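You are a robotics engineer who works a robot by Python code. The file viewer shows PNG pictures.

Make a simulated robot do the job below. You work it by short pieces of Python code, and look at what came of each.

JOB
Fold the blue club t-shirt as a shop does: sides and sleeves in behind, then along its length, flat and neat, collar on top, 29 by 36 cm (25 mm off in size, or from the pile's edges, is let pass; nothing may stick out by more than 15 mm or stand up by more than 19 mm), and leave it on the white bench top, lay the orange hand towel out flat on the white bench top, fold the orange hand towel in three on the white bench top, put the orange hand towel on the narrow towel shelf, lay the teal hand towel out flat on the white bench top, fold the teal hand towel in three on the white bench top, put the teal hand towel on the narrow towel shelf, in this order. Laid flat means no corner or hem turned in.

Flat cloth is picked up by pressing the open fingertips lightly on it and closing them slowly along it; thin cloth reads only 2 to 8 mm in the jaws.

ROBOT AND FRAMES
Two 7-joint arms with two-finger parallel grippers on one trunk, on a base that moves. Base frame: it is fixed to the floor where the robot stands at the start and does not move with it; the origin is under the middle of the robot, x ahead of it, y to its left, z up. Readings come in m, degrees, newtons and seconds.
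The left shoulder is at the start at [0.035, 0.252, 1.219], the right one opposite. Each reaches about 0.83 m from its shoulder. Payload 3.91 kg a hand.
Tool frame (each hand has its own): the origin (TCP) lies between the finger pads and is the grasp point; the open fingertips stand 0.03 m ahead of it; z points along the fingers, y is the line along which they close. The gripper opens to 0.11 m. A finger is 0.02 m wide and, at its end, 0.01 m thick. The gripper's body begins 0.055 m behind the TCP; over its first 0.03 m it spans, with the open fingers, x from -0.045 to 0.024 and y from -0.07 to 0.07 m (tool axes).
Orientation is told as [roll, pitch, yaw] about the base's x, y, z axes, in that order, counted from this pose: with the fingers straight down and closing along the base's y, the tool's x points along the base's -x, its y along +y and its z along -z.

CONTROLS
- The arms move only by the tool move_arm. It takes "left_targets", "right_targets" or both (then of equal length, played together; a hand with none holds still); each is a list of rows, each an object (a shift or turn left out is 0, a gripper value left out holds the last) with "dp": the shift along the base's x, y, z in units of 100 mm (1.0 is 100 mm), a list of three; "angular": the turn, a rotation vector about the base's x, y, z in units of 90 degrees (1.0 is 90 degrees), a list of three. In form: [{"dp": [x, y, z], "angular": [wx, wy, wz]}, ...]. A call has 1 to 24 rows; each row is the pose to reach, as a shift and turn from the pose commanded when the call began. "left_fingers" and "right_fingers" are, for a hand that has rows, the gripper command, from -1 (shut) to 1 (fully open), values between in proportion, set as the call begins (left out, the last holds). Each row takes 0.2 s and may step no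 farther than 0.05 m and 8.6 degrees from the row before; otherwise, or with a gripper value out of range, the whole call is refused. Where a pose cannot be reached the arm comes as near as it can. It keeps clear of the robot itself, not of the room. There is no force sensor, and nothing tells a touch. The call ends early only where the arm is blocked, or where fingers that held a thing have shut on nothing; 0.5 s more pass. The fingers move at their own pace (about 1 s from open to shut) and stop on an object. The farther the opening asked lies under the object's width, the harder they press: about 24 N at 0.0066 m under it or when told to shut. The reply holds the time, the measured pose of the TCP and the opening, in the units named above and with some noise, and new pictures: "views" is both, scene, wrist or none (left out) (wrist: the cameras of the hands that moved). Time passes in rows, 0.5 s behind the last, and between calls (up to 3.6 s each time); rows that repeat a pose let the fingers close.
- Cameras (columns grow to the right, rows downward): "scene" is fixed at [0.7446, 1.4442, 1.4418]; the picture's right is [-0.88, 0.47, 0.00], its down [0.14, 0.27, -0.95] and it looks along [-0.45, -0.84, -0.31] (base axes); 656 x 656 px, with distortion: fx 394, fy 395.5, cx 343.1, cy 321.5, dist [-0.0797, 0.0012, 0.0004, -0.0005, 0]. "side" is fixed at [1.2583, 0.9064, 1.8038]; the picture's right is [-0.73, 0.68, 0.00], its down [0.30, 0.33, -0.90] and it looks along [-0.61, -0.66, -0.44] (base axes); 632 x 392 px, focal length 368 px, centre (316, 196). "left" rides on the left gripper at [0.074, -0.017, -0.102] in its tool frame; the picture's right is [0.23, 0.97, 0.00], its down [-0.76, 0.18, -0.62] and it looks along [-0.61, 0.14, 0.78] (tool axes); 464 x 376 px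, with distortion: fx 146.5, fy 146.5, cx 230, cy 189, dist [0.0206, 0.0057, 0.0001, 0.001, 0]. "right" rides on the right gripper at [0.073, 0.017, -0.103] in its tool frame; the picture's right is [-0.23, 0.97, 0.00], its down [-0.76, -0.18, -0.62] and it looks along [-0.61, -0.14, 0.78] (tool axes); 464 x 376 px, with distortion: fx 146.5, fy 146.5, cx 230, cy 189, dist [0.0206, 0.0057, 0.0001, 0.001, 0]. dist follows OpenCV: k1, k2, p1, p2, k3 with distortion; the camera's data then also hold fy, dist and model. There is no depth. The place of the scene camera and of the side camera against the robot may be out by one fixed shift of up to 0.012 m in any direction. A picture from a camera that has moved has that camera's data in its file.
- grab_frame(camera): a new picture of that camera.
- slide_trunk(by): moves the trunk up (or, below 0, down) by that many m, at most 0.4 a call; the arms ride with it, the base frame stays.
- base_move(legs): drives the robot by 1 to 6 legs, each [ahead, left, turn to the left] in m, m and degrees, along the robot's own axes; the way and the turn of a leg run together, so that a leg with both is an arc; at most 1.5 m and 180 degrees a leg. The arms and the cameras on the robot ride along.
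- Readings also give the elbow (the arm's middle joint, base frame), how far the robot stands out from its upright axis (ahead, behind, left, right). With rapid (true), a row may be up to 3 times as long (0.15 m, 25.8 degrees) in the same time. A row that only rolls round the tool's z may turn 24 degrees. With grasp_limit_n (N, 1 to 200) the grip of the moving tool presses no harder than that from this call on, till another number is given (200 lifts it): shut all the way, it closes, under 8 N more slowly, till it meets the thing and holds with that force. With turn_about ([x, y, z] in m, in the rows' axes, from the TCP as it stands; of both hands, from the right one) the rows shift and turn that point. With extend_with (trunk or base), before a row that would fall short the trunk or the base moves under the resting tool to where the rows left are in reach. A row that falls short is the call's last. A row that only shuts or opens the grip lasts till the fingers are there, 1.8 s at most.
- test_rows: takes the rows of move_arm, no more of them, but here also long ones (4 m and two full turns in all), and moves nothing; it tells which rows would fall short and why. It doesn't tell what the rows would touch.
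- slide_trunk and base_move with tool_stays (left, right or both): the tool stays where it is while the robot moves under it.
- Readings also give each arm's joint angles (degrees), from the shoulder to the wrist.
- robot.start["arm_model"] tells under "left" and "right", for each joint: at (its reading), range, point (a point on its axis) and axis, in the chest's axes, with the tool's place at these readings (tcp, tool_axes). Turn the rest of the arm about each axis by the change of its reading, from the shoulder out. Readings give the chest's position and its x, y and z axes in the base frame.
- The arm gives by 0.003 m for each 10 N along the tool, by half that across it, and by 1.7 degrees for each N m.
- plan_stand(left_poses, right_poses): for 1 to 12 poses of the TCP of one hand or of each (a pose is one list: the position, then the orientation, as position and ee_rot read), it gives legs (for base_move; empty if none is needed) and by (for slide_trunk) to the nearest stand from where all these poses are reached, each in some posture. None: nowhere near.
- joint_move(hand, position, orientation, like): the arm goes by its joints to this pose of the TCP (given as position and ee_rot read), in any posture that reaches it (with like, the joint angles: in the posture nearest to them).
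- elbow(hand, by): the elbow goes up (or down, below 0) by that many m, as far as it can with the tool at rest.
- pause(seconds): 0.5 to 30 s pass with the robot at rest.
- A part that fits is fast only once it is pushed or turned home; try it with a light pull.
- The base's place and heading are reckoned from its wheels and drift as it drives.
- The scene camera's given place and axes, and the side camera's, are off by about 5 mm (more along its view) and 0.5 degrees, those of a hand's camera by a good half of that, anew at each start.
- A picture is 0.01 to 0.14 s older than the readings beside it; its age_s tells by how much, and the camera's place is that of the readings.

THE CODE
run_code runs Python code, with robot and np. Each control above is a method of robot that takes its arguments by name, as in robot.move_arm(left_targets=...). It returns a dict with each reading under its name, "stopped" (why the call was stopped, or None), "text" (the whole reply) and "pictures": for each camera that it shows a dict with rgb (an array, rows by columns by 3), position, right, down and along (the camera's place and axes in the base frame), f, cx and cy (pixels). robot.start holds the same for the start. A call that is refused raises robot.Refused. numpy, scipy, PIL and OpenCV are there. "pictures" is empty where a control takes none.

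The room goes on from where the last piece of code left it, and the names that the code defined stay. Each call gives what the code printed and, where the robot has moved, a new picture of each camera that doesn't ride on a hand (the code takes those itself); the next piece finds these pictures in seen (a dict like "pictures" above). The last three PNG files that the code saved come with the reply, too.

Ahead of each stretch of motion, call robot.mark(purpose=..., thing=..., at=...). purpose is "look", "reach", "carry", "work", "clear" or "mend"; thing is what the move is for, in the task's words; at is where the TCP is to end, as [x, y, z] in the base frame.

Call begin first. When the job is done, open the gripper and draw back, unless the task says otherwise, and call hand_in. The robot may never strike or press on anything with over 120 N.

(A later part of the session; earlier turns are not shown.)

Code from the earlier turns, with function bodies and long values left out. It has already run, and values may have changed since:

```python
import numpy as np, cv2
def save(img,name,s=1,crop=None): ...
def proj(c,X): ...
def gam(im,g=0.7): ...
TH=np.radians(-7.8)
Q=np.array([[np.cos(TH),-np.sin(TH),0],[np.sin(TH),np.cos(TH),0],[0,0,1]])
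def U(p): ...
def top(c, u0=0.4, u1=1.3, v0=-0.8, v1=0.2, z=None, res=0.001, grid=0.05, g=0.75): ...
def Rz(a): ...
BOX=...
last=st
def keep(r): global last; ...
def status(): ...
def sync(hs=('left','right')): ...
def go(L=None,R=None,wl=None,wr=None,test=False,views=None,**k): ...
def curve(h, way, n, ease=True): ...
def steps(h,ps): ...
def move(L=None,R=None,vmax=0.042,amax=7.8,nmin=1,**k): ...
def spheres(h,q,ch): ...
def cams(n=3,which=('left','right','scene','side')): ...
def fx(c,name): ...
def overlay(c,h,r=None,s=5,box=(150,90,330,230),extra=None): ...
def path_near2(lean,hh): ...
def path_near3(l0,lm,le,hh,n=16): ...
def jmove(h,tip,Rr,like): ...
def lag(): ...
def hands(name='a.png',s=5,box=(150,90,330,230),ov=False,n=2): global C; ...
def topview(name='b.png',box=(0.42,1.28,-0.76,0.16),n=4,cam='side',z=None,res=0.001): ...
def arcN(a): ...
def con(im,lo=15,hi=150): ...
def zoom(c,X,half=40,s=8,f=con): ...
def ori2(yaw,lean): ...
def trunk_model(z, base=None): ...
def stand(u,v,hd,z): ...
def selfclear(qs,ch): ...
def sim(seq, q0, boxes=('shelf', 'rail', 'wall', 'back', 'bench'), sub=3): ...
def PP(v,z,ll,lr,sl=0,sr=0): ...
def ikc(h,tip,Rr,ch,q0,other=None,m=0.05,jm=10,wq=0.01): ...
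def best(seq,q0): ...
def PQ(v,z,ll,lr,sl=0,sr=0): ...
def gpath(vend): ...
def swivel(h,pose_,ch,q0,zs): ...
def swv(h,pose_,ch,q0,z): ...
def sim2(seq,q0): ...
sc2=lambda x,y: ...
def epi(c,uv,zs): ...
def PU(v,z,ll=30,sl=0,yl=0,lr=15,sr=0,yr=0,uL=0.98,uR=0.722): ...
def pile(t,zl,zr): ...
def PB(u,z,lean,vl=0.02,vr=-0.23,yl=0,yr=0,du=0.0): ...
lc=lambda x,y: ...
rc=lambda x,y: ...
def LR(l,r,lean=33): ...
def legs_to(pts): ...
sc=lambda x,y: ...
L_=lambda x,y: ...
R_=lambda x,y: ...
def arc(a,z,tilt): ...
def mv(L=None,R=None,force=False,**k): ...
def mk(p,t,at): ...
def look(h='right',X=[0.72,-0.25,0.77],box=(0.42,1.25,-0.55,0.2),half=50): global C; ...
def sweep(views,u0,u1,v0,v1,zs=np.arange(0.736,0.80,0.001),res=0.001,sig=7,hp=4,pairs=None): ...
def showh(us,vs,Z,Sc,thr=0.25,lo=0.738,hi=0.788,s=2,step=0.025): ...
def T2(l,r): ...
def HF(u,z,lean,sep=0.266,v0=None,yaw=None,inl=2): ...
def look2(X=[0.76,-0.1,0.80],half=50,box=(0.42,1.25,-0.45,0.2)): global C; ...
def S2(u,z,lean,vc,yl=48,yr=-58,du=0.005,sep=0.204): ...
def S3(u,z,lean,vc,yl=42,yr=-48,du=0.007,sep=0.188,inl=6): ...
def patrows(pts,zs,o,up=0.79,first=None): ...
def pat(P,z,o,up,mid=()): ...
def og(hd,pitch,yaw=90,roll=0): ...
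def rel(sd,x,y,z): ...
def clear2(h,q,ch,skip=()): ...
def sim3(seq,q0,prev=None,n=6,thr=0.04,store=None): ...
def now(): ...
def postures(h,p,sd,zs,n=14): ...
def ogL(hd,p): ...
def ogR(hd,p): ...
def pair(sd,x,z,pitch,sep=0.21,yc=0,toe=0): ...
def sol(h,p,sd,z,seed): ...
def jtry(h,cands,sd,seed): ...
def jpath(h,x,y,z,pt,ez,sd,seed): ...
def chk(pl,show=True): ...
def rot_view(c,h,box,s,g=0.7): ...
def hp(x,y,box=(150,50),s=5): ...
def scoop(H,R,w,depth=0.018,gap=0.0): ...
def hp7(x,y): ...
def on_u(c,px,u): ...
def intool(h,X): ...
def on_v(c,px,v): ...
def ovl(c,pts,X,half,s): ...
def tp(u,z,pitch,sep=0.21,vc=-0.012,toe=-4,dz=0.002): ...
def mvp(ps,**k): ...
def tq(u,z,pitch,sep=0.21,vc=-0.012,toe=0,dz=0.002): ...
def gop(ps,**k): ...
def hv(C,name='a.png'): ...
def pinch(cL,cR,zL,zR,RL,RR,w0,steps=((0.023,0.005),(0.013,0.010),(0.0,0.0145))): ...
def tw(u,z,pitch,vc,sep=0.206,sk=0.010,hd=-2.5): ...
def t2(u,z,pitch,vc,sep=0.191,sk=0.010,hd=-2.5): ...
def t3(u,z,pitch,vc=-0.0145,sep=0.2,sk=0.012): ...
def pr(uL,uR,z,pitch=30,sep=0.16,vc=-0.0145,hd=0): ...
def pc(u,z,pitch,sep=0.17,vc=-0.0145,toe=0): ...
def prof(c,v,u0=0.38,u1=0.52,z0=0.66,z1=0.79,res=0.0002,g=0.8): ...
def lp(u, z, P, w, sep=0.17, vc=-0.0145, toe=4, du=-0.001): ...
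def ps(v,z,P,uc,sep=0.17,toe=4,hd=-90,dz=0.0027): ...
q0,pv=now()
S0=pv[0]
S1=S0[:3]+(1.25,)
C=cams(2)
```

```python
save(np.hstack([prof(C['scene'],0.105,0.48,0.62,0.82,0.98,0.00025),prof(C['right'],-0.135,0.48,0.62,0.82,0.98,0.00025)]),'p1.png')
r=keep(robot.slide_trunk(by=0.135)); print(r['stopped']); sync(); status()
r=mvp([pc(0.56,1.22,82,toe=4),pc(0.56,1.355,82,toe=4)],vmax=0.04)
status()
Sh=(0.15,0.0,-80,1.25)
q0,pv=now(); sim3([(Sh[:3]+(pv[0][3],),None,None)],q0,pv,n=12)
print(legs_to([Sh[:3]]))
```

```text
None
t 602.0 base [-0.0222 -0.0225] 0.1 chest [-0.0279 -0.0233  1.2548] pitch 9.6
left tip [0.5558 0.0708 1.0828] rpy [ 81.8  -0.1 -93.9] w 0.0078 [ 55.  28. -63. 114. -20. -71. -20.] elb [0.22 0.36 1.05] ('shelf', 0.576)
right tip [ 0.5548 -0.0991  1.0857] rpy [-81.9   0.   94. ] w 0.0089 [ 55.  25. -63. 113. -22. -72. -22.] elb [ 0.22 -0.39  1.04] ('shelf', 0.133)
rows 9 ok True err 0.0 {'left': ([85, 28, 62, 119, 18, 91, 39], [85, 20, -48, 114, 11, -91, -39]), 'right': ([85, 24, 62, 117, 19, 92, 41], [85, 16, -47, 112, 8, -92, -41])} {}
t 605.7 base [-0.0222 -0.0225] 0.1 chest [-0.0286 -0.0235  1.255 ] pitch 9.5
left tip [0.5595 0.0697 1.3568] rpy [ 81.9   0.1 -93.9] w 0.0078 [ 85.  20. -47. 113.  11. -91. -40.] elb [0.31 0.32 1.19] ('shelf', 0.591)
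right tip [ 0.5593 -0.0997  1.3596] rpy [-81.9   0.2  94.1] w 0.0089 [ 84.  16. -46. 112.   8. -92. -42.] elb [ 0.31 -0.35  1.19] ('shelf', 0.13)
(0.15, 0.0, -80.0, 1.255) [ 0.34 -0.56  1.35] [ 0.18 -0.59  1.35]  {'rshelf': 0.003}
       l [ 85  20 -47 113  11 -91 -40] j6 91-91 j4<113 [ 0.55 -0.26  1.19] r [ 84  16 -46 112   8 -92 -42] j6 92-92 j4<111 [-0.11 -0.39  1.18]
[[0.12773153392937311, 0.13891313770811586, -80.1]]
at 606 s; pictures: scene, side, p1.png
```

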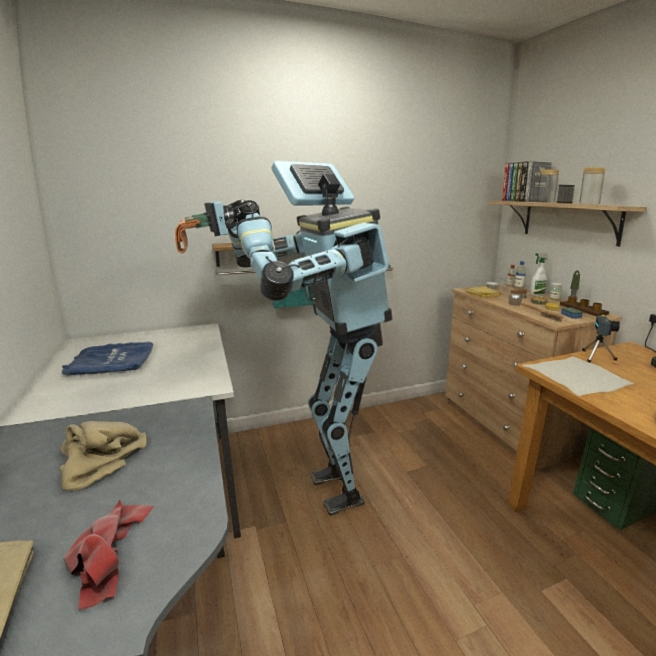

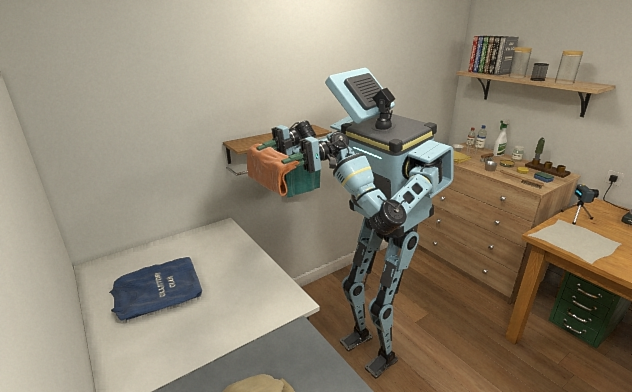

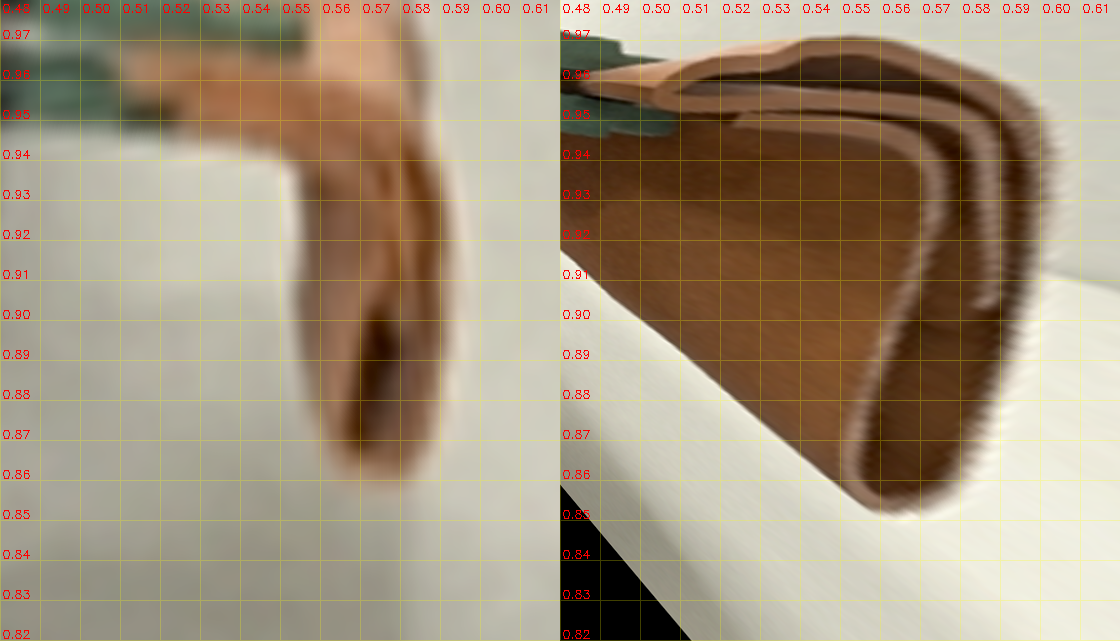

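```python
def arc_pts(pts,n=8):
    x,y,hd=last['robot x, y, heading']; out=[]
    for l in legs_to(pts):
        for k in range(n):
            d=Rz(hd+l[2]/n/2)@np.array([l[0]/n,l[1]/n,0]); x+=d[0]; y+=d[1]; hd+=l[2]/n
            p=U([x,y,0]); out.append((p[0],p[1],hd-np.degrees(TH)))
    return out
def ride_clear(pts,q=None,z=None):
    q0,pv=now(); q=q or q0; z=z or pv[0][3]; w={}; dl=9
    for sd in arc_pts(pts):
        ch=stand(*sd,z); dl=min(dl,np.hypot(sd[0]-0.5,sd[1]-0.11))
        for h in q:
            for k,v in clear2(h,q[h],ch).items(): w[h[0]+k]=min(w.get(h[0]+k,9),v)
    return {k:v for k,v in w.items() if v<0.12},round(dl,3)
for Sh in [(0.15,0.0,-80),(0.14,0.04,-80),(0.14,0.06,-80)]: print(Sh,ride_clear([Sh]))
Sh=(0.14,0.04,-80,1.255)
q0,pv=now()
_=sim3([(Sh,None,None),(Sh,)+ps(-0.70,1.34,82,0.305),(Sh,)+ps(-0.645,1.275,80,0.305),(Sh,)+ps(-0.615,1.22,78,0.305),(Sh,)+ps(-0.60,1.225,78,0.305,sep=0.28),(Sh,)+ps(-0.52,1.24,80,0.305,sep=0.28)],q0,pv)
```

```text
(0.15, 0.0, -80) ({'lshelf': 0.117, 'rshelf': 0.034}, np.float64(0.367))
(0.14, 0.04, -80) ({'rshelf': 0.053}, np.float64(0.367))
(0.14, 0.06, -80) ({'rshelf': 0.063}, np.float64(0.363))
(0.14, 0.04, -80.0, 1.255) [ 0.33 -0.52  1.35] [ 0.17 -0.55  1.35]  {'rshelf': 0.023}
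       l [ 85  20 -47 113  11 -91 -40] j6 91-91 j4<113 [ 0.54 -0.22  1.19] r [ 84  16 -46 112   8 -92 -42] j6 92-92 j4<111 [-0.12 -0.35  1.18]
(0.14, 0.04, -80.0, 1.255) [ 0.39 -0.7   1.34] [ 0.22 -0.7   1.34]  {}
       l [ 91  16 -46  68  26 -48 -60] j6 47-83 j4<107 [ 0.52 -0.24  1.22] r [ 93   1 -52  65  -3 -70 -37] j6 69-88 j4<105 [-0.03 -0.34  1.23]
(0.14, 0.04, -80.0, 1.255) [ 0.39 -0.64  1.27] [ 0.22 -0.64  1.28]  {'lshelf': 0.012, 'rshelf': 0.015}
       l [ 79  24 -46  88  21 -55 -53] j6 49-54 j4<88 [ 0.55 -0.21  1.16] r [ 84   5 -54  83  -6 -80 -33] j6 71-80 j4<83 [-0.05 -0.34  1.17]
(0.14, 0.04, -80.0, 1.255) [ 0.39 -0.62  1.22] [ 0.22 -0.62  1.22]  {'lshelf': 0.0, 'rshelf': 0.002}
       l [ 72  27 -46  97  17 -56 -49] j6 54-56 j4<96 [ 0.57 -0.18  1.12] r [ 77   7 -57  91  -9 -84 -30] j6 81-84 j4<90 [-0.06 -0.33  1.14]
(0.14, 0.04, -80.0, 1.255) [ 0.44 -0.6   1.23] [ 0.16 -0.6   1.23]  {'lshelf': 0.012, 'rshelf': 0.012}
       l [ 71  35 -44  99  24 -53 -52] j6 53-55 j4<99 [ 0.61 -0.15  1.13] r [ 75  15 -54 103  -6 -87 -32] j6 84-87 j4<102 [-0.11 -0.33  1.13]
(0.14, 0.04, -80.0, 1.255) [ 0.44 -0.52  1.24] [ 0.16 -0.52  1.24]  {'lshelf': 0.038, 'rshelf': 0.038}
       l [ 65  44 -40 118  23 -60 -46] j6 54-60 j4<118 [ 0.64 -0.11  1.12] r [  73   14  -57  117  -10 -101  -32] j6 89-101 j4<117 [-0.11 -0.32  1.12]
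at 606 s; pictures: none, as the robot has not moved
```

```python
r=keep(robot.base_move(legs=legs_to([Sh[:3]]))); print(r['stopped']); sync(); status()
C=cams(3)
save(np.hstack([rot_view(C[h],h,(0,0,464,300),2) for h in('left','right')]),'b.png')
a=top(C['left'],-0.2,0.6,-0.85,-0.4,z=1.20,res=0.0008); b=top(C['right'],-0.2,0.6,-0.85,-0.4,z=1.20,res=0.0008)
save(np.hstack([a,b]),'a.png')
```

```text
None
t 610.0 base [0.1428 0.0384] -80.4 chest [0.1396 0.0455 1.255 ] pitch 9.5
left tip [ 0.3299 -0.5184  1.3575] rpy [  81.9    0.1 -174.3] w 0.0078 [ 85.  20. -47. 113.  11. -91. -40.] elb [ 0.54 -0.23  1.19] ('shelf', 0.15)
right tip [ 0.1627 -0.5471  1.3597] rpy [-82.    0.3  13.8] w 0.0081 [ 84.  16. -46. 112.   8. -92. -42.] elb [-0.12 -0.34  1.19] ('shelf', 0.132)
at 610 s; pictures: scene, side, b.png, a.png
```

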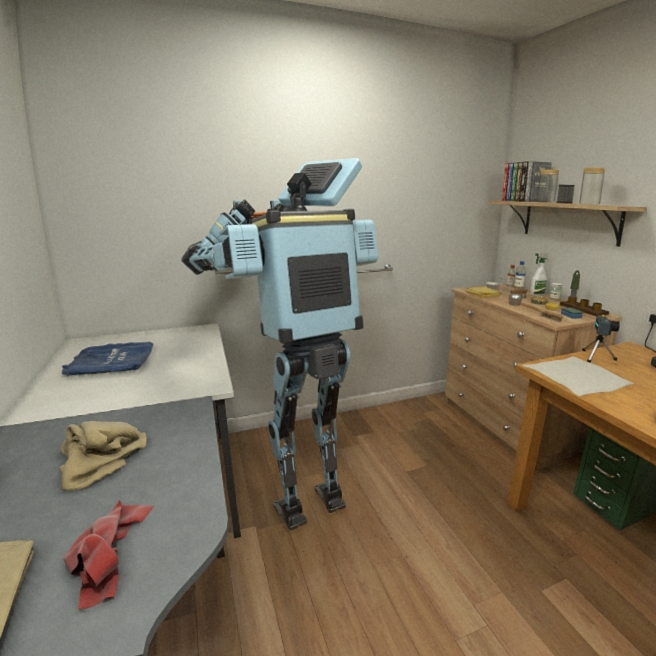

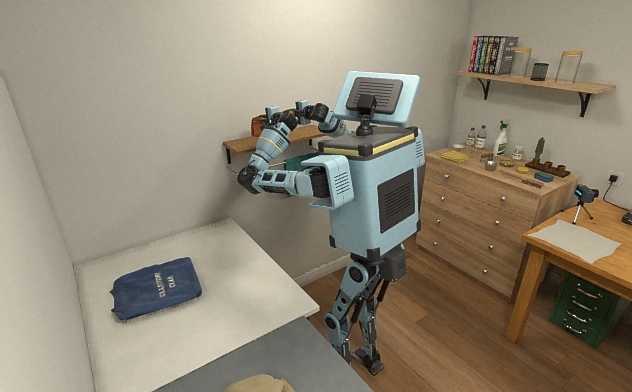

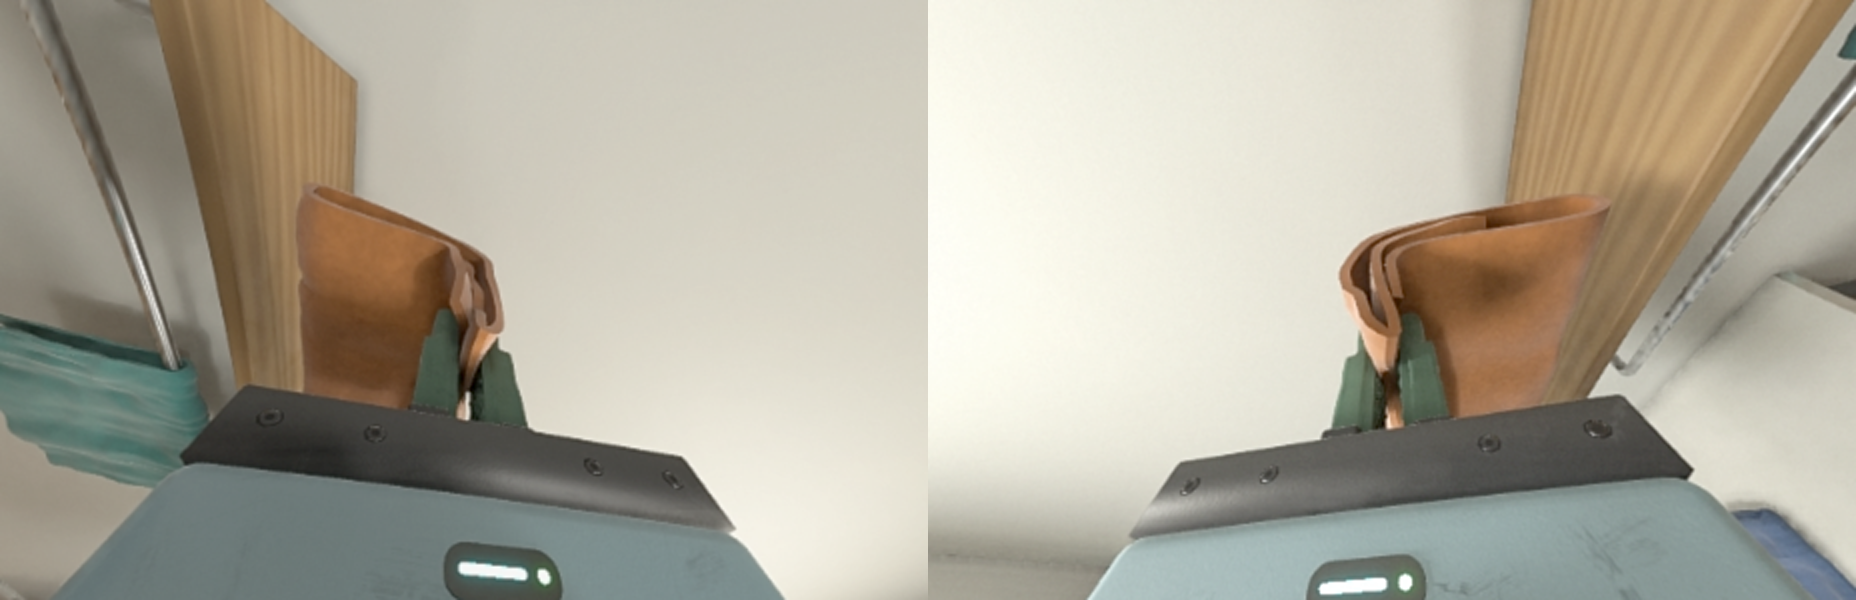

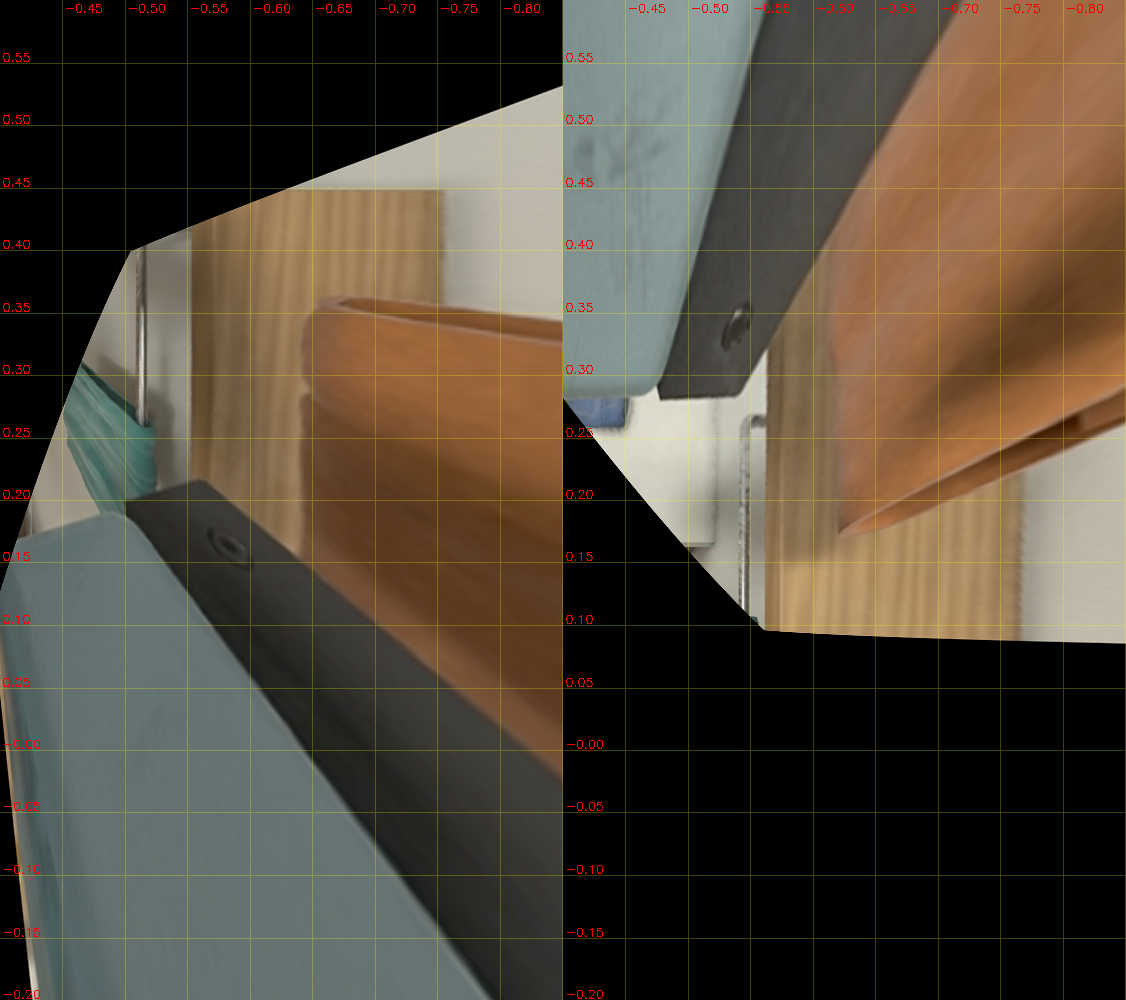

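```python
C1=C; UC=0.295
r=mvp([ps(-0.60,1.35,82,0.278,hd=-86),ps(-0.675,1.335,82,UC)],vmax=0.03)
status()
C=cams(3); C2=C
save(np.hstack([rot_view(C[h],h,(0,0,464,300),2) for h in('left','right')]),'b.png')
a=top(C['left'],0.05,0.5,-0.85,-0.45,z=1.20,res=0.0008); b=top(C['right'],0.05,0.5,-0.85,-0.45,z=1.20,res=0.0008)
a1=top(C1['left'],0.05,0.5,-0.85,-0.45,z=1.20,res=0.0008); b1=top(C1['right'],0.05,0.5,-0.85,-0.45,z=1.20,res=0.0008)
save(np.hstack([a,a1,b,b1]),'a.png')
for c in(C1,C2): print([U(c[h]['position']).round(4) for h in('left','right')])
```

```text
rows 7 ok True err 0.0 {'left': ([87, 22, 47, 111, 23, 87, 56], [87, 19, -46, 77, 23, -53, -56]), 'right': ([90, 14, 52, 108, 7, 91, 41], [90, 3, -52, 74, -2, -75, -36])} {}
t 612.0 base [0.1429 0.0384] -80.4 chest [0.1401 0.0453 1.255 ] pitch 9.5
left tip [ 0.3803 -0.6749  1.3354] rpy [ 82.2   0.1 176.1] w 0.0078 [ 87.  18. -46.  77.  23. -53. -56.] elb [ 0.53 -0.23  1.2 ] ('shelf', 0.066)
right tip [ 0.2115 -0.6751  1.3377] rpy [-81.8   0.1   4.2] w 0.0081 [ 90.   3. -52.  74.  -3. -75. -37.] elb [-0.04 -0.34  1.21] ('shelf', 0.069)
[array([ 0.3922, -0.3765,  1.3614]), array([ 0.0602, -0.4351,  1.3649])]
[array([ 0.465 , -0.5447,  1.3386]), array([ 0.1279, -0.5473,  1.3427])]
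at 614 s; pictures: scene, side, b.png, a.png
```

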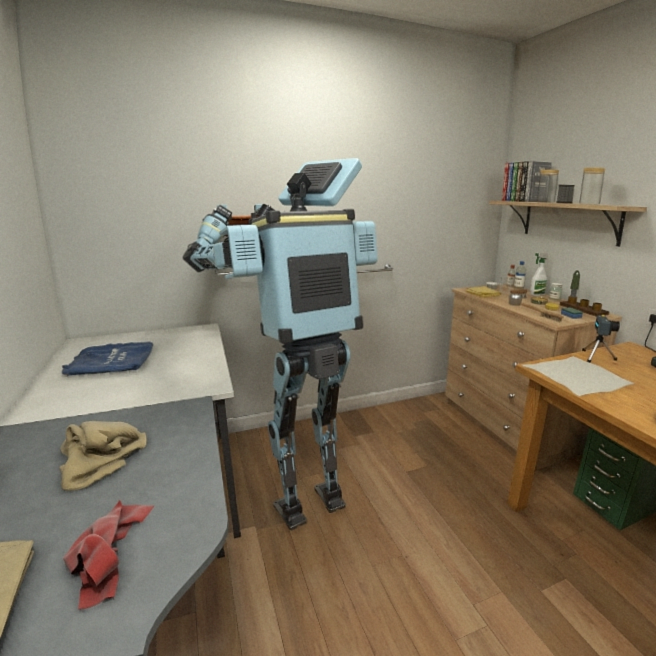

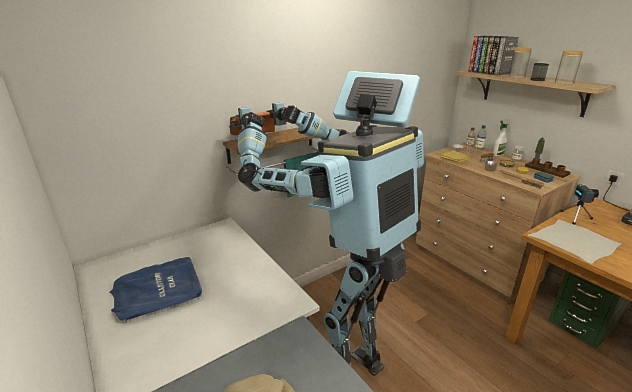

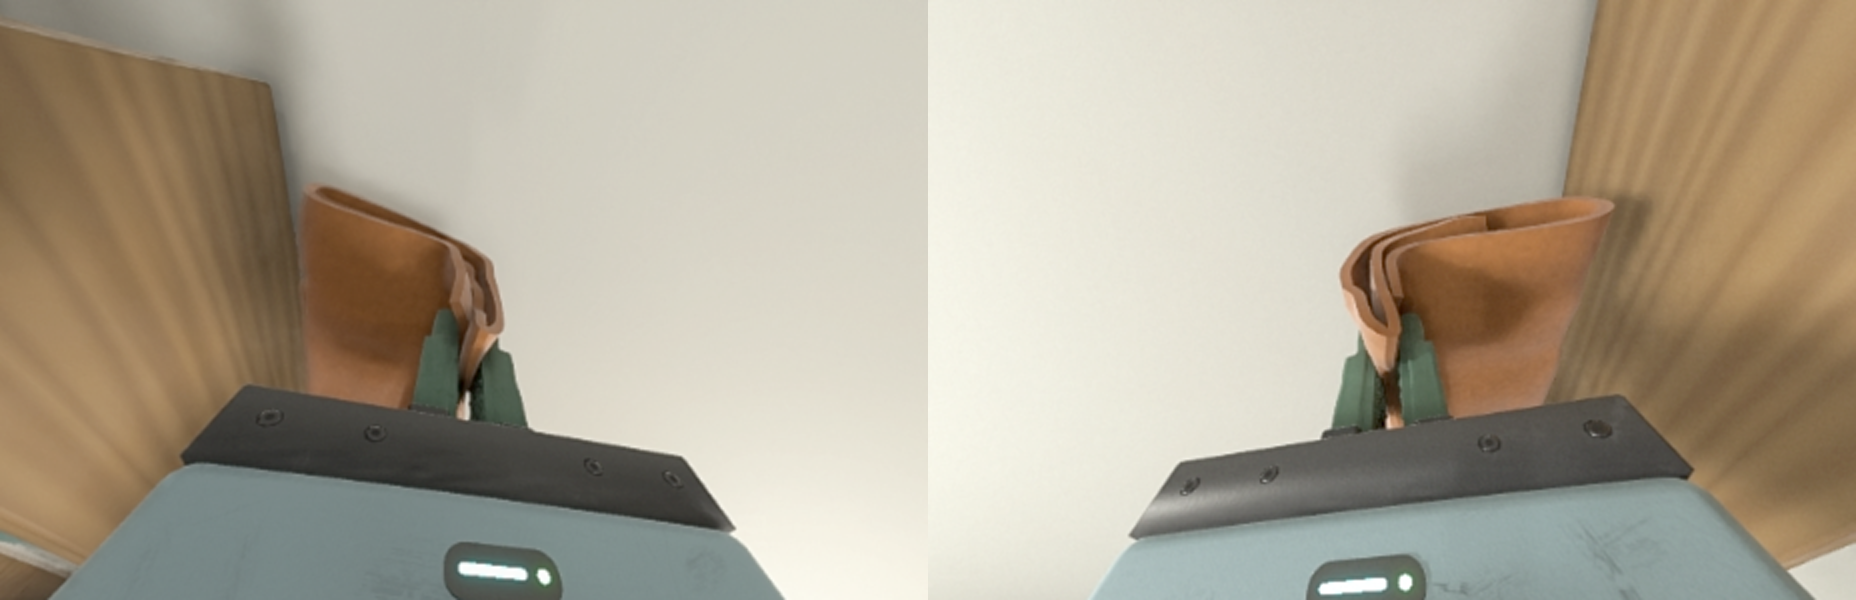

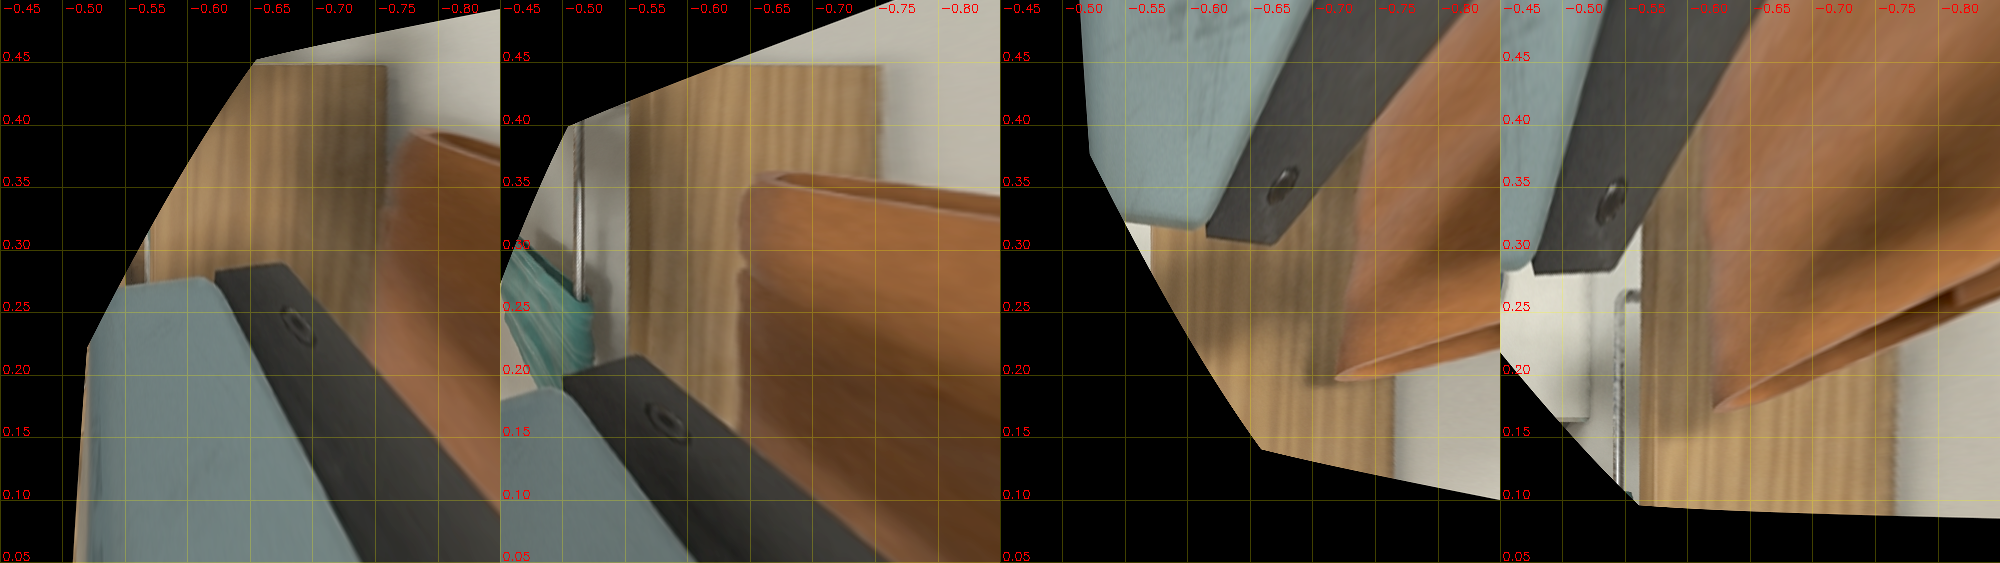

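```python
SH={'v0':-0.567,'v1':-0.762,'z':1.203}
def hand_shelf(pose):
    # least distance of the gripper body's corners/edges to the shelf's section (v,z)
    tip,Rr=np.array(pose[0]),pose[1]; d=9
    for x in(-0.045,0.024):
        for y in np.linspace(-0.07,0.07,15):
            for zb in(0.085,0.115):
                p=tip+Rr@np.array([x,y,-zb]); dv=max(p[1]-SH['v0'],0); dz=max(p[2]-SH['z'],1.172-p[2],0); d=min(d,np.hypot(dv,dz))
    return round(d,3)
def smv(P,**k):
    pl=move([p[0] for p in P],[p[1] for p in P],plan=True,**{a:k[a] for a in('vmax',) if a in k})
    d=min(hand_shelf(p) for h in pl for p in pl[h]); print('hand-shelf',d)
    sv=BOX['shelf']; BOX['shelf']=([-0.145,-0.76,1.172],[0.45,-0.605,1.185]); BOXw=BOX['wall']; BOX['wall']=([-2,-1.5,0],[2,-0.762,3])
    ok=chk(pl); BOX['shelf']=sv; BOX['wall']=BOXw
    if ok and d>0.012: return move([p[0] for p in P],[p[1] for p in P],**k)
    print('NOT RUN')
r=smv([ps(-0.703,1.325,81,UC),ps(-0.717,1.311,80,UC),ps(-0.712,1.299,79,UC),ps(-0.697,1.291,78,UC),ps(-0.678,1.282,77,UC)],vmax=0.014)
status()
C=cams(3)
def profu(c,u,v0=-0.80,v1=-0.54,z0=1.17,z1=1.33,res=0.0003,g=0.8):
    vs=np.arange(v0,v1,res); zs=np.arange(z1,z0,-res); ZZ,VV=np.meshgrid(zs,vs,indexing='ij')
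    X=np.stack([np.full(VV.size,u),VV.ravel(),ZZ.ravel()],1)@Q.T
    uv=proj(c,X).reshape(len(zs),len(vs),2).astype(np.float32)
    im=gam(cv2.remap(c['rgb'],uv[...,0],uv[...,1],cv2.INTER_CUBIC),g).copy(); ov=im.copy()
    for v in np.arange(np.ceil(v0/0.02)*0.02,v1,0.02):
        x=int(round((v-v0)/res)); cv2.line(ov,(x,0),(x,im.shape[0]),(255,255,0),1)
        for I in(im,ov): cv2.putText(I,'%.2f'%v,(x+2,12),0,0.4,(255,0,0),1)
    for z in np.arange(np.ceil(z0/0.02)*0.02,z1,0.02):
        y=int(round((z1-z)/res)); cv2.line(ov,(0,y),(im.shape[1],y),(255,255,0),1)
        for I in(im,ov): cv2.putText(I,'%.2f'%z,(2,y-2),0,0.4,(255,0,0),1)
    return cv2.addWeighted(im,0.75,ov,0.25,0)
save(np.hstack([profu(C['left'],UC+0.122),profu(C['right'],UC-0.121)]),'p1.png')
save(np.hstack([rot_view(C[h],h,(60,30,400,260),2.7) for h in('left','right')]),'b.png')
```

```text
hand-shelf 0.03
rows 10 ok True err 0.0 {'left': ([89, 19, 47, 77, 25, 54, 60], [84, 19, -47, 77, 24, -54, -56]), 'right': ([91, 4, 52, 75, 3, 76, 37], [86, 4, -52, 75, -1, -76, -36])} {}
t 616.1 base [0.1429 0.0384] -80.4 chest [0.1403 0.0455 1.2552] pitch 9.5
left tip [ 0.3802 -0.6779  1.2819] rpy [ 77.3   0.1 175.8] w 0.0078 [ 84.  19. -47.  77.  24. -53. -56.] elb [ 0.53 -0.23  1.18] ('shelf', 0.022)
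right tip [ 0.2102 -0.678   1.285 ] rpy [-77.4  -0.2   3.9] w 0.0081 [ 86.   4. -52.  75.  -2. -75. -36.] elb [-0.05 -0.34  1.19] ('shelf', 0.025)
at 616 s; pictures: scene, side, p1.png, b.png
```

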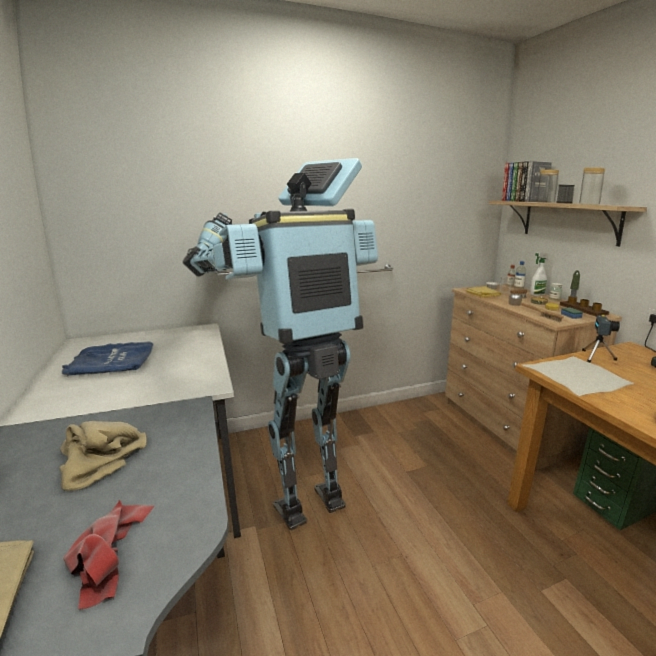

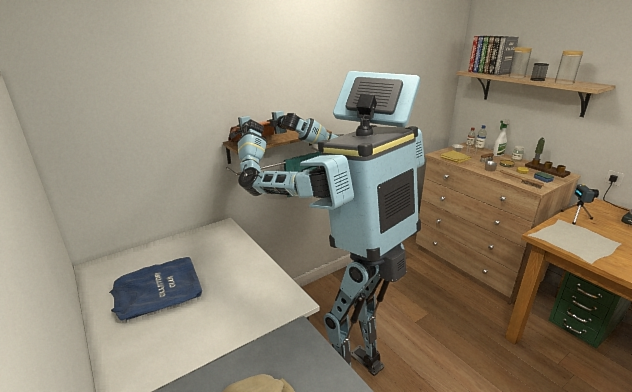

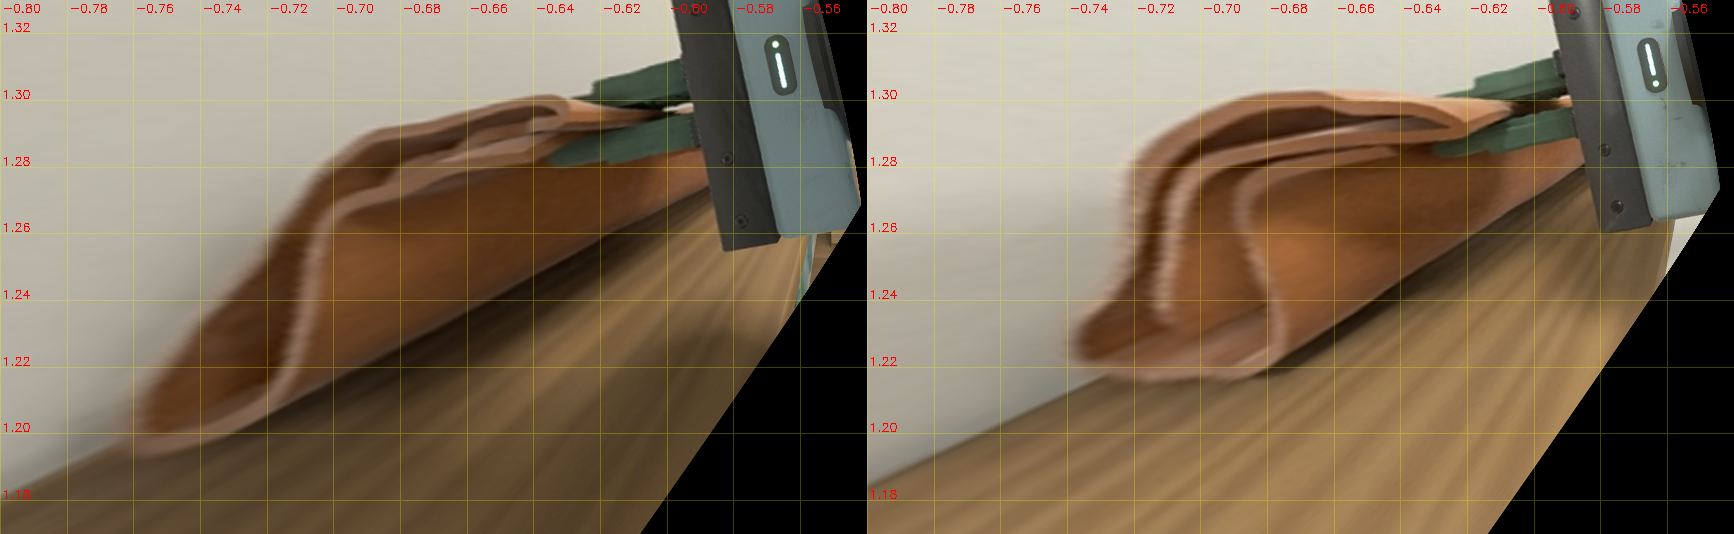

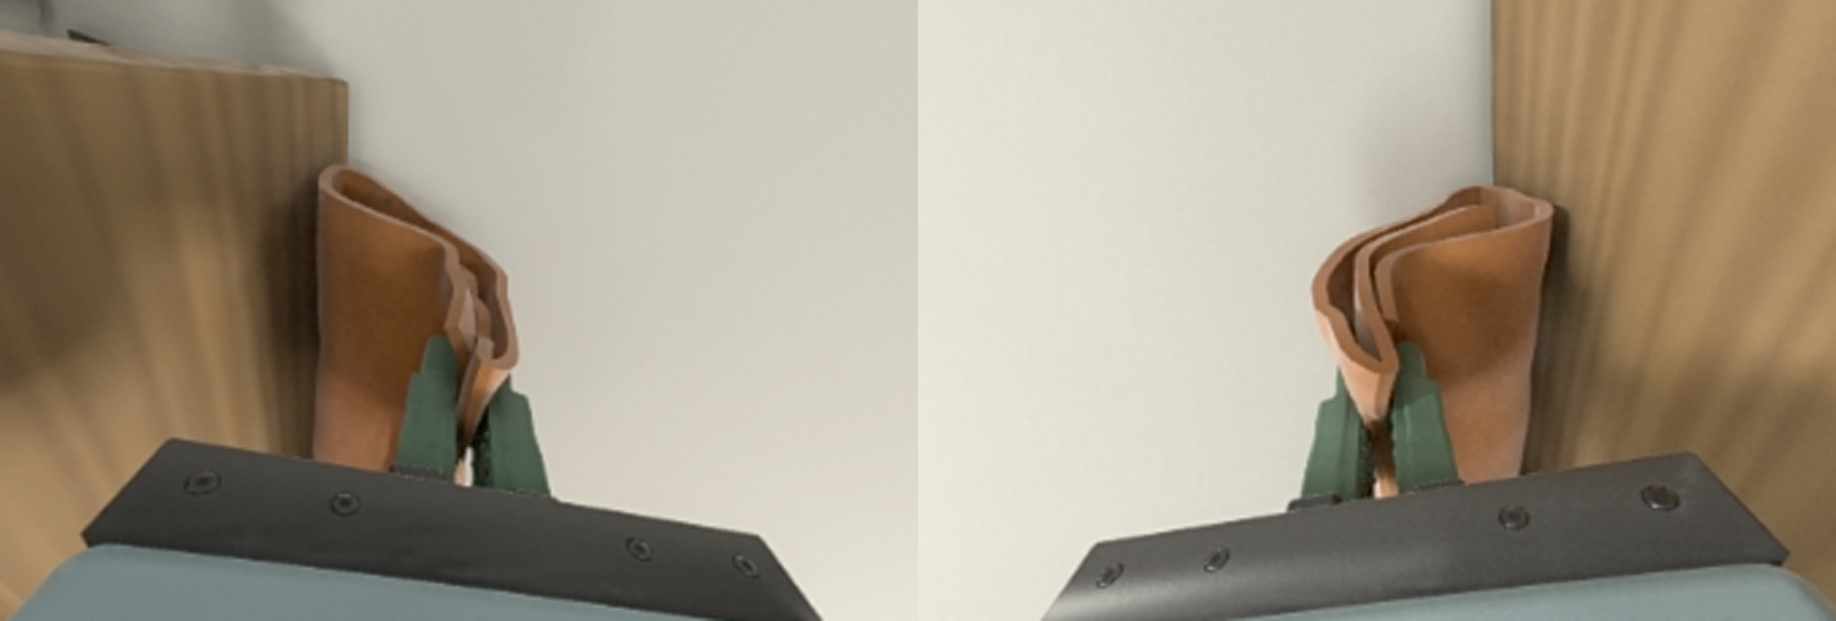

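```python
r=smv([ps(-0.658,1.270,77,UC),ps(-0.642,1.250,76,UC),ps(-0.631,1.226,76,UC)],vmax=0.014)
status(); lag()
C=cams(3)
save(np.hstack([profu(C['left'],UC+0.122,z0=1.16,z1=1.28),profu(C['right'],UC-0.121,z0=1.16,z1=1.28)]),'p1.png')
save(np.hstack([rot_view(C[h],h,(60,0,400,260),2.7) for h in('left','right')]),'b.png')
save(zoom(C['side'],[0.3,-0.65,1.21],50,8),'c.png')
```

```text
hand-shelf 0.017
rows 7 ok True err 0.0 {'left': ([83, 25, 47, 92, 24, 58, 55], [74, 25, -47, 92, 19, -57, -50]), 'right': ([85, 7, 55, 88, 6, 82, 36], [78, 7, -55, 88, -6, -82, -33])} {}
t 618.3 base [0.1429 0.0384] -80.4 chest [0.1405 0.0452 1.2549] pitch 9.5
left tip [ 0.3808 -0.631   1.2264] rpy [ 76.3  -0.1 175.8] w 0.0078 [ 74.  25. -47.  93.  19. -57. -50.] elb [ 0.56 -0.2   1.14] ('shelf', -0.005)
right tip [ 0.2112 -0.6311  1.2294] rpy [-76.2   0.1   4.2] w 0.0081 [ 78.   7. -56.  88.  -5. -82. -32.] elb [-0.07 -0.33  1.15] ('shelf', -0.005)
l cmd [ 0.38  -0.631  1.226] meas [ 0.3808 -0.631   1.2264] w 0.0078 | r cmd [ 0.21   -0.631   1.2287] meas [ 0.2112 -0.6311  1.2294] w 0.0081
crop 207 88 8
at 618 s; pictures: scene, side, p1.png, b.png, c.png
```

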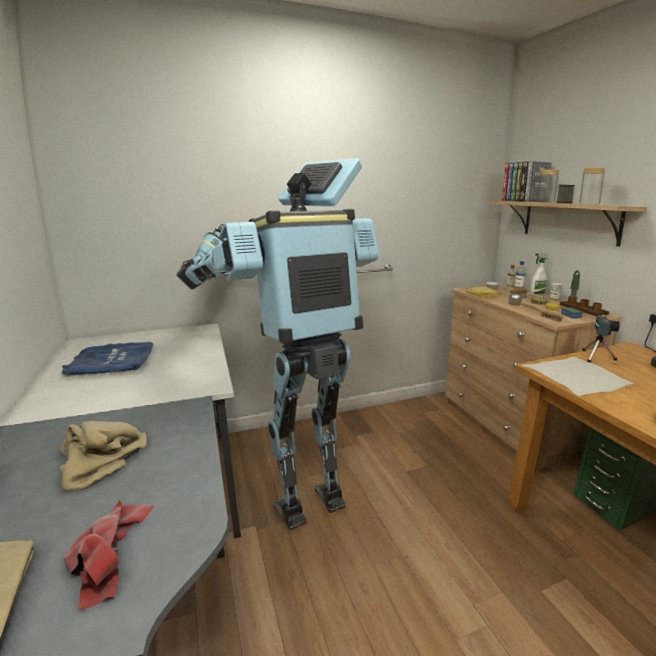

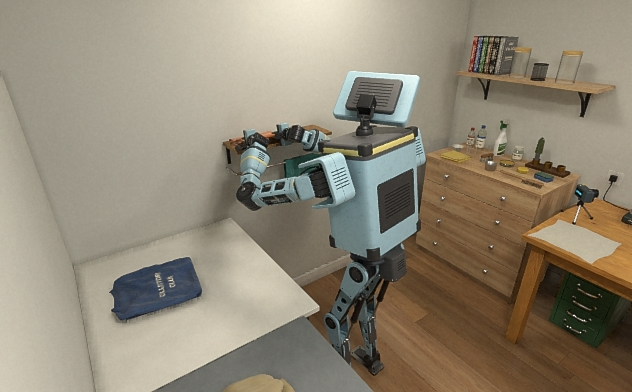

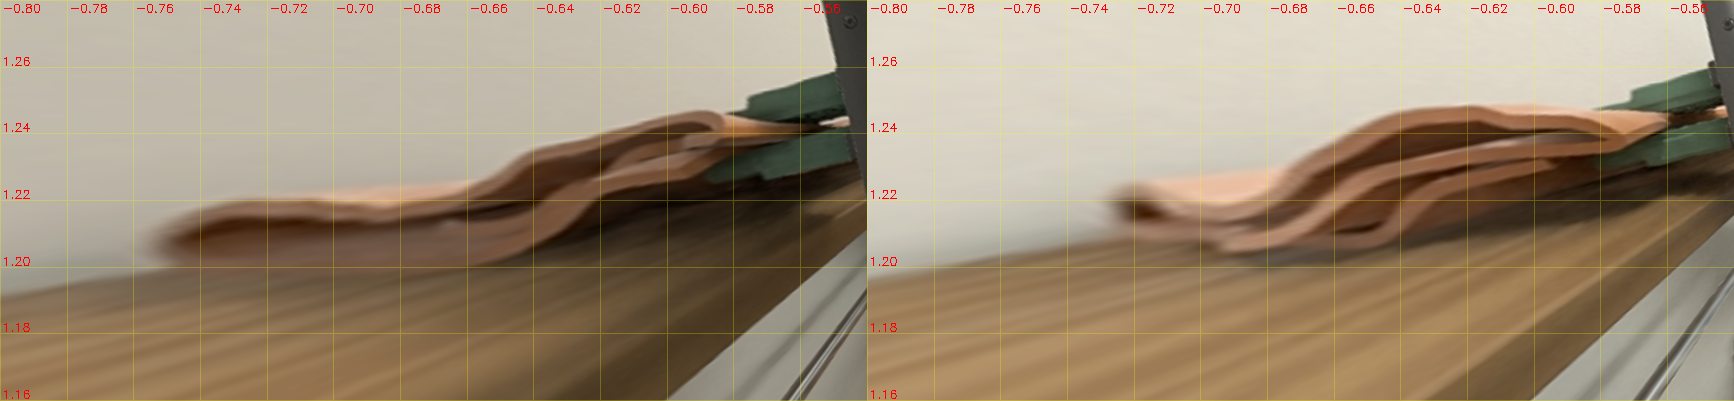

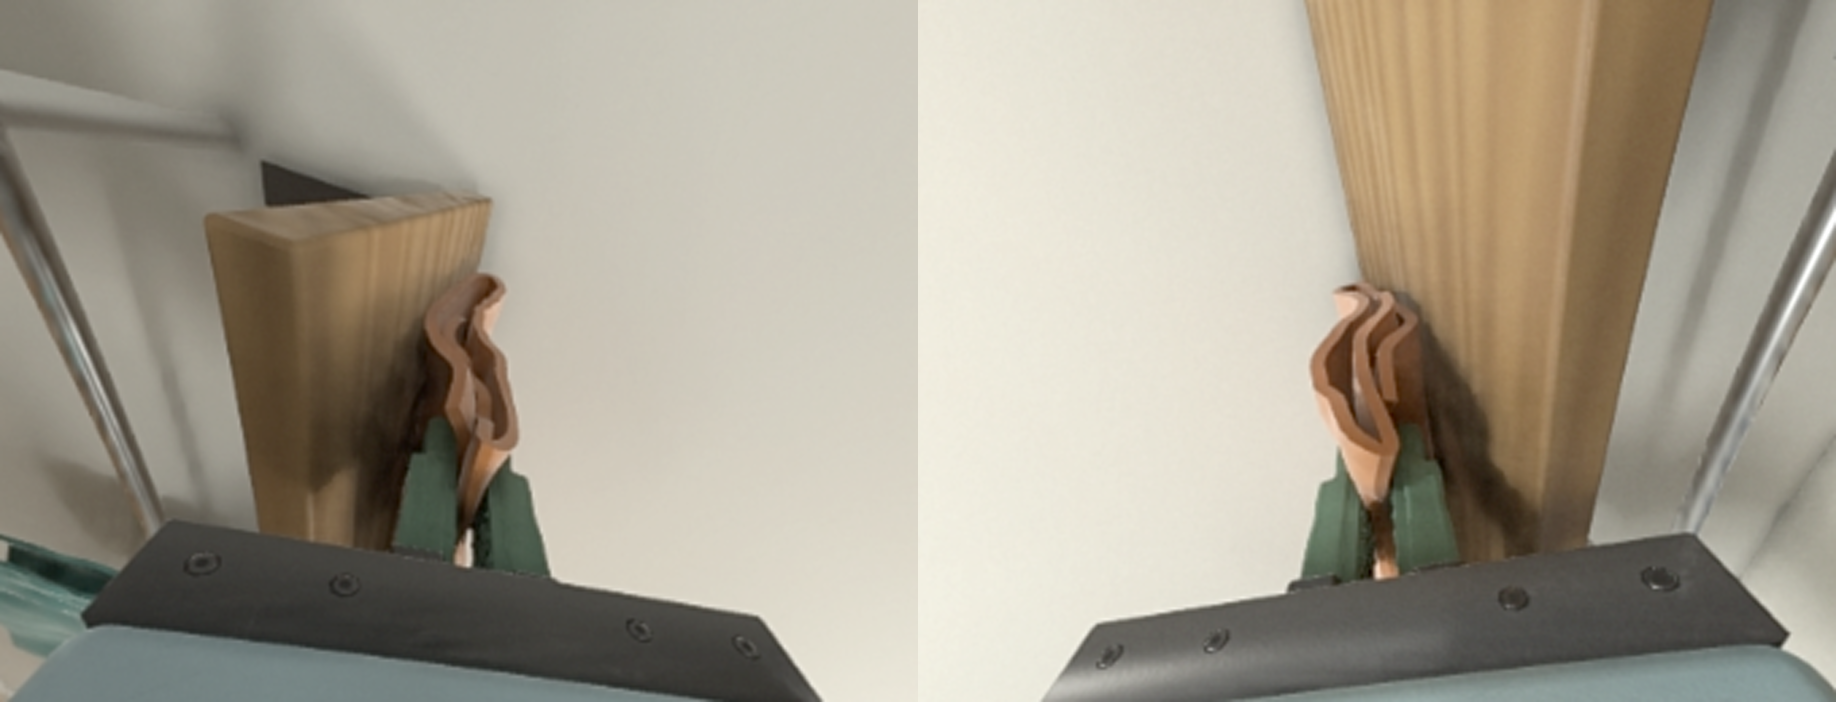

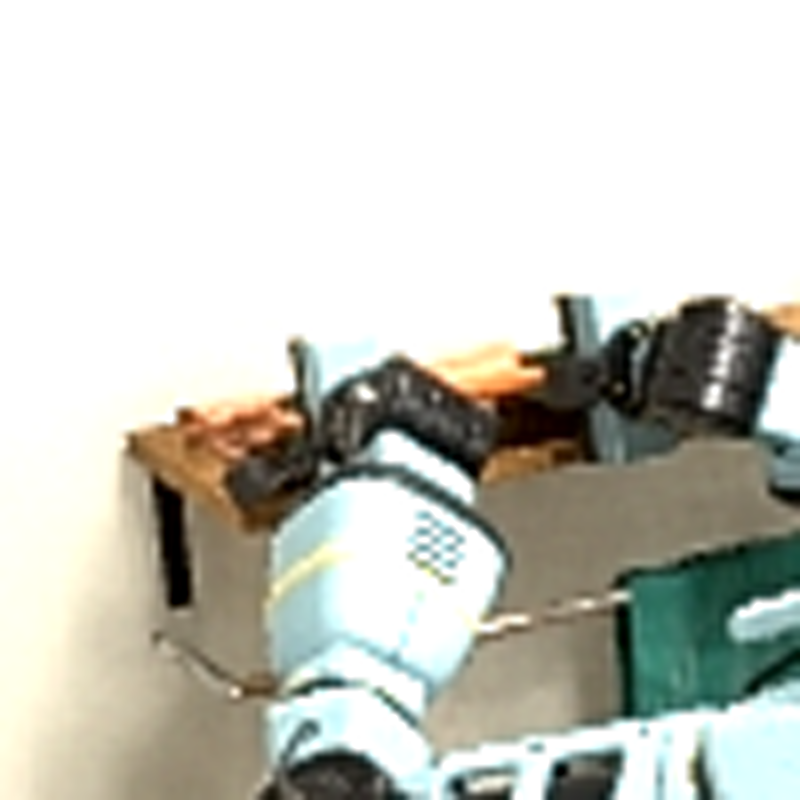

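```python
mk('clear','orange hand towel',[0.295,-0.53,1.24])
r=smv([ps(-0.634,1.2255,76,UC)],vmax=0.003,wl=0.025,wr=0.025)
r=smv([ps(-0.633,1.2255,76,UC,sep=0.22),ps(-0.622,1.2255,76,UC,sep=0.29)],vmax=0.012)
status()
C=cams(3)
save(np.hstack([profu(C['left'],UC+0.122,z0=1.16,z1=1.28),profu(C['right'],UC-0.121,z0=1.16,z1=1.28)]),'p1.png')
save(np.hstack([rot_view(C[h],h,(60,0,400,260),2.7) for h in('left','right')]),'b.png')
save(zoom(C['side'],[0.3,-0.65,1.21],50,8),'c.png')
```

```text
hand-shelf 0.024
rows 2 ok True err 0.0 {'left': ([74, 25, 47, 92, 19, 57, 51], [74, 24, -47, 92, 19, -57, -51]), 'right': ([78, 7, 55, 88, 5, 82, 32], [78, 7, -55, 87, -5, -82, -32])} {}
hand-shelf 0.024
rows 7 ok True err 0.0 {'left': ([74, 33, 47, 94, 26, 57, 54], [73, 33, -45, 94, 26, -53, -54]), 'right': ([78, 16, 55, 99, 5, 84, 34], [75, 16, -53, 99, -2, -84, -34])} {}
t 620.9 base [0.1429 0.0384] -80.4 chest [0.1404 0.0452 1.2549] pitch 9.5
left tip [ 0.4412 -0.6224  1.2252] rpy [ 76.   -0.1 175.8] w 0.0248 [ 73.  33. -45.  94.  26. -53. -54.] elb [ 0.6  -0.17  1.14] ('shelf', 0.003)
right tip [ 0.1505 -0.6215  1.2284] rpy [-76.3   0.1   4.2] w 0.0252 [ 75.  16. -52.  99.  -2. -84. -34.] elb [-0.12 -0.33  1.13] ('shelf', 0.004)
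crop 207 88 8
at 621 s; pictures: scene, side, p1.png, b.png, c.png
```

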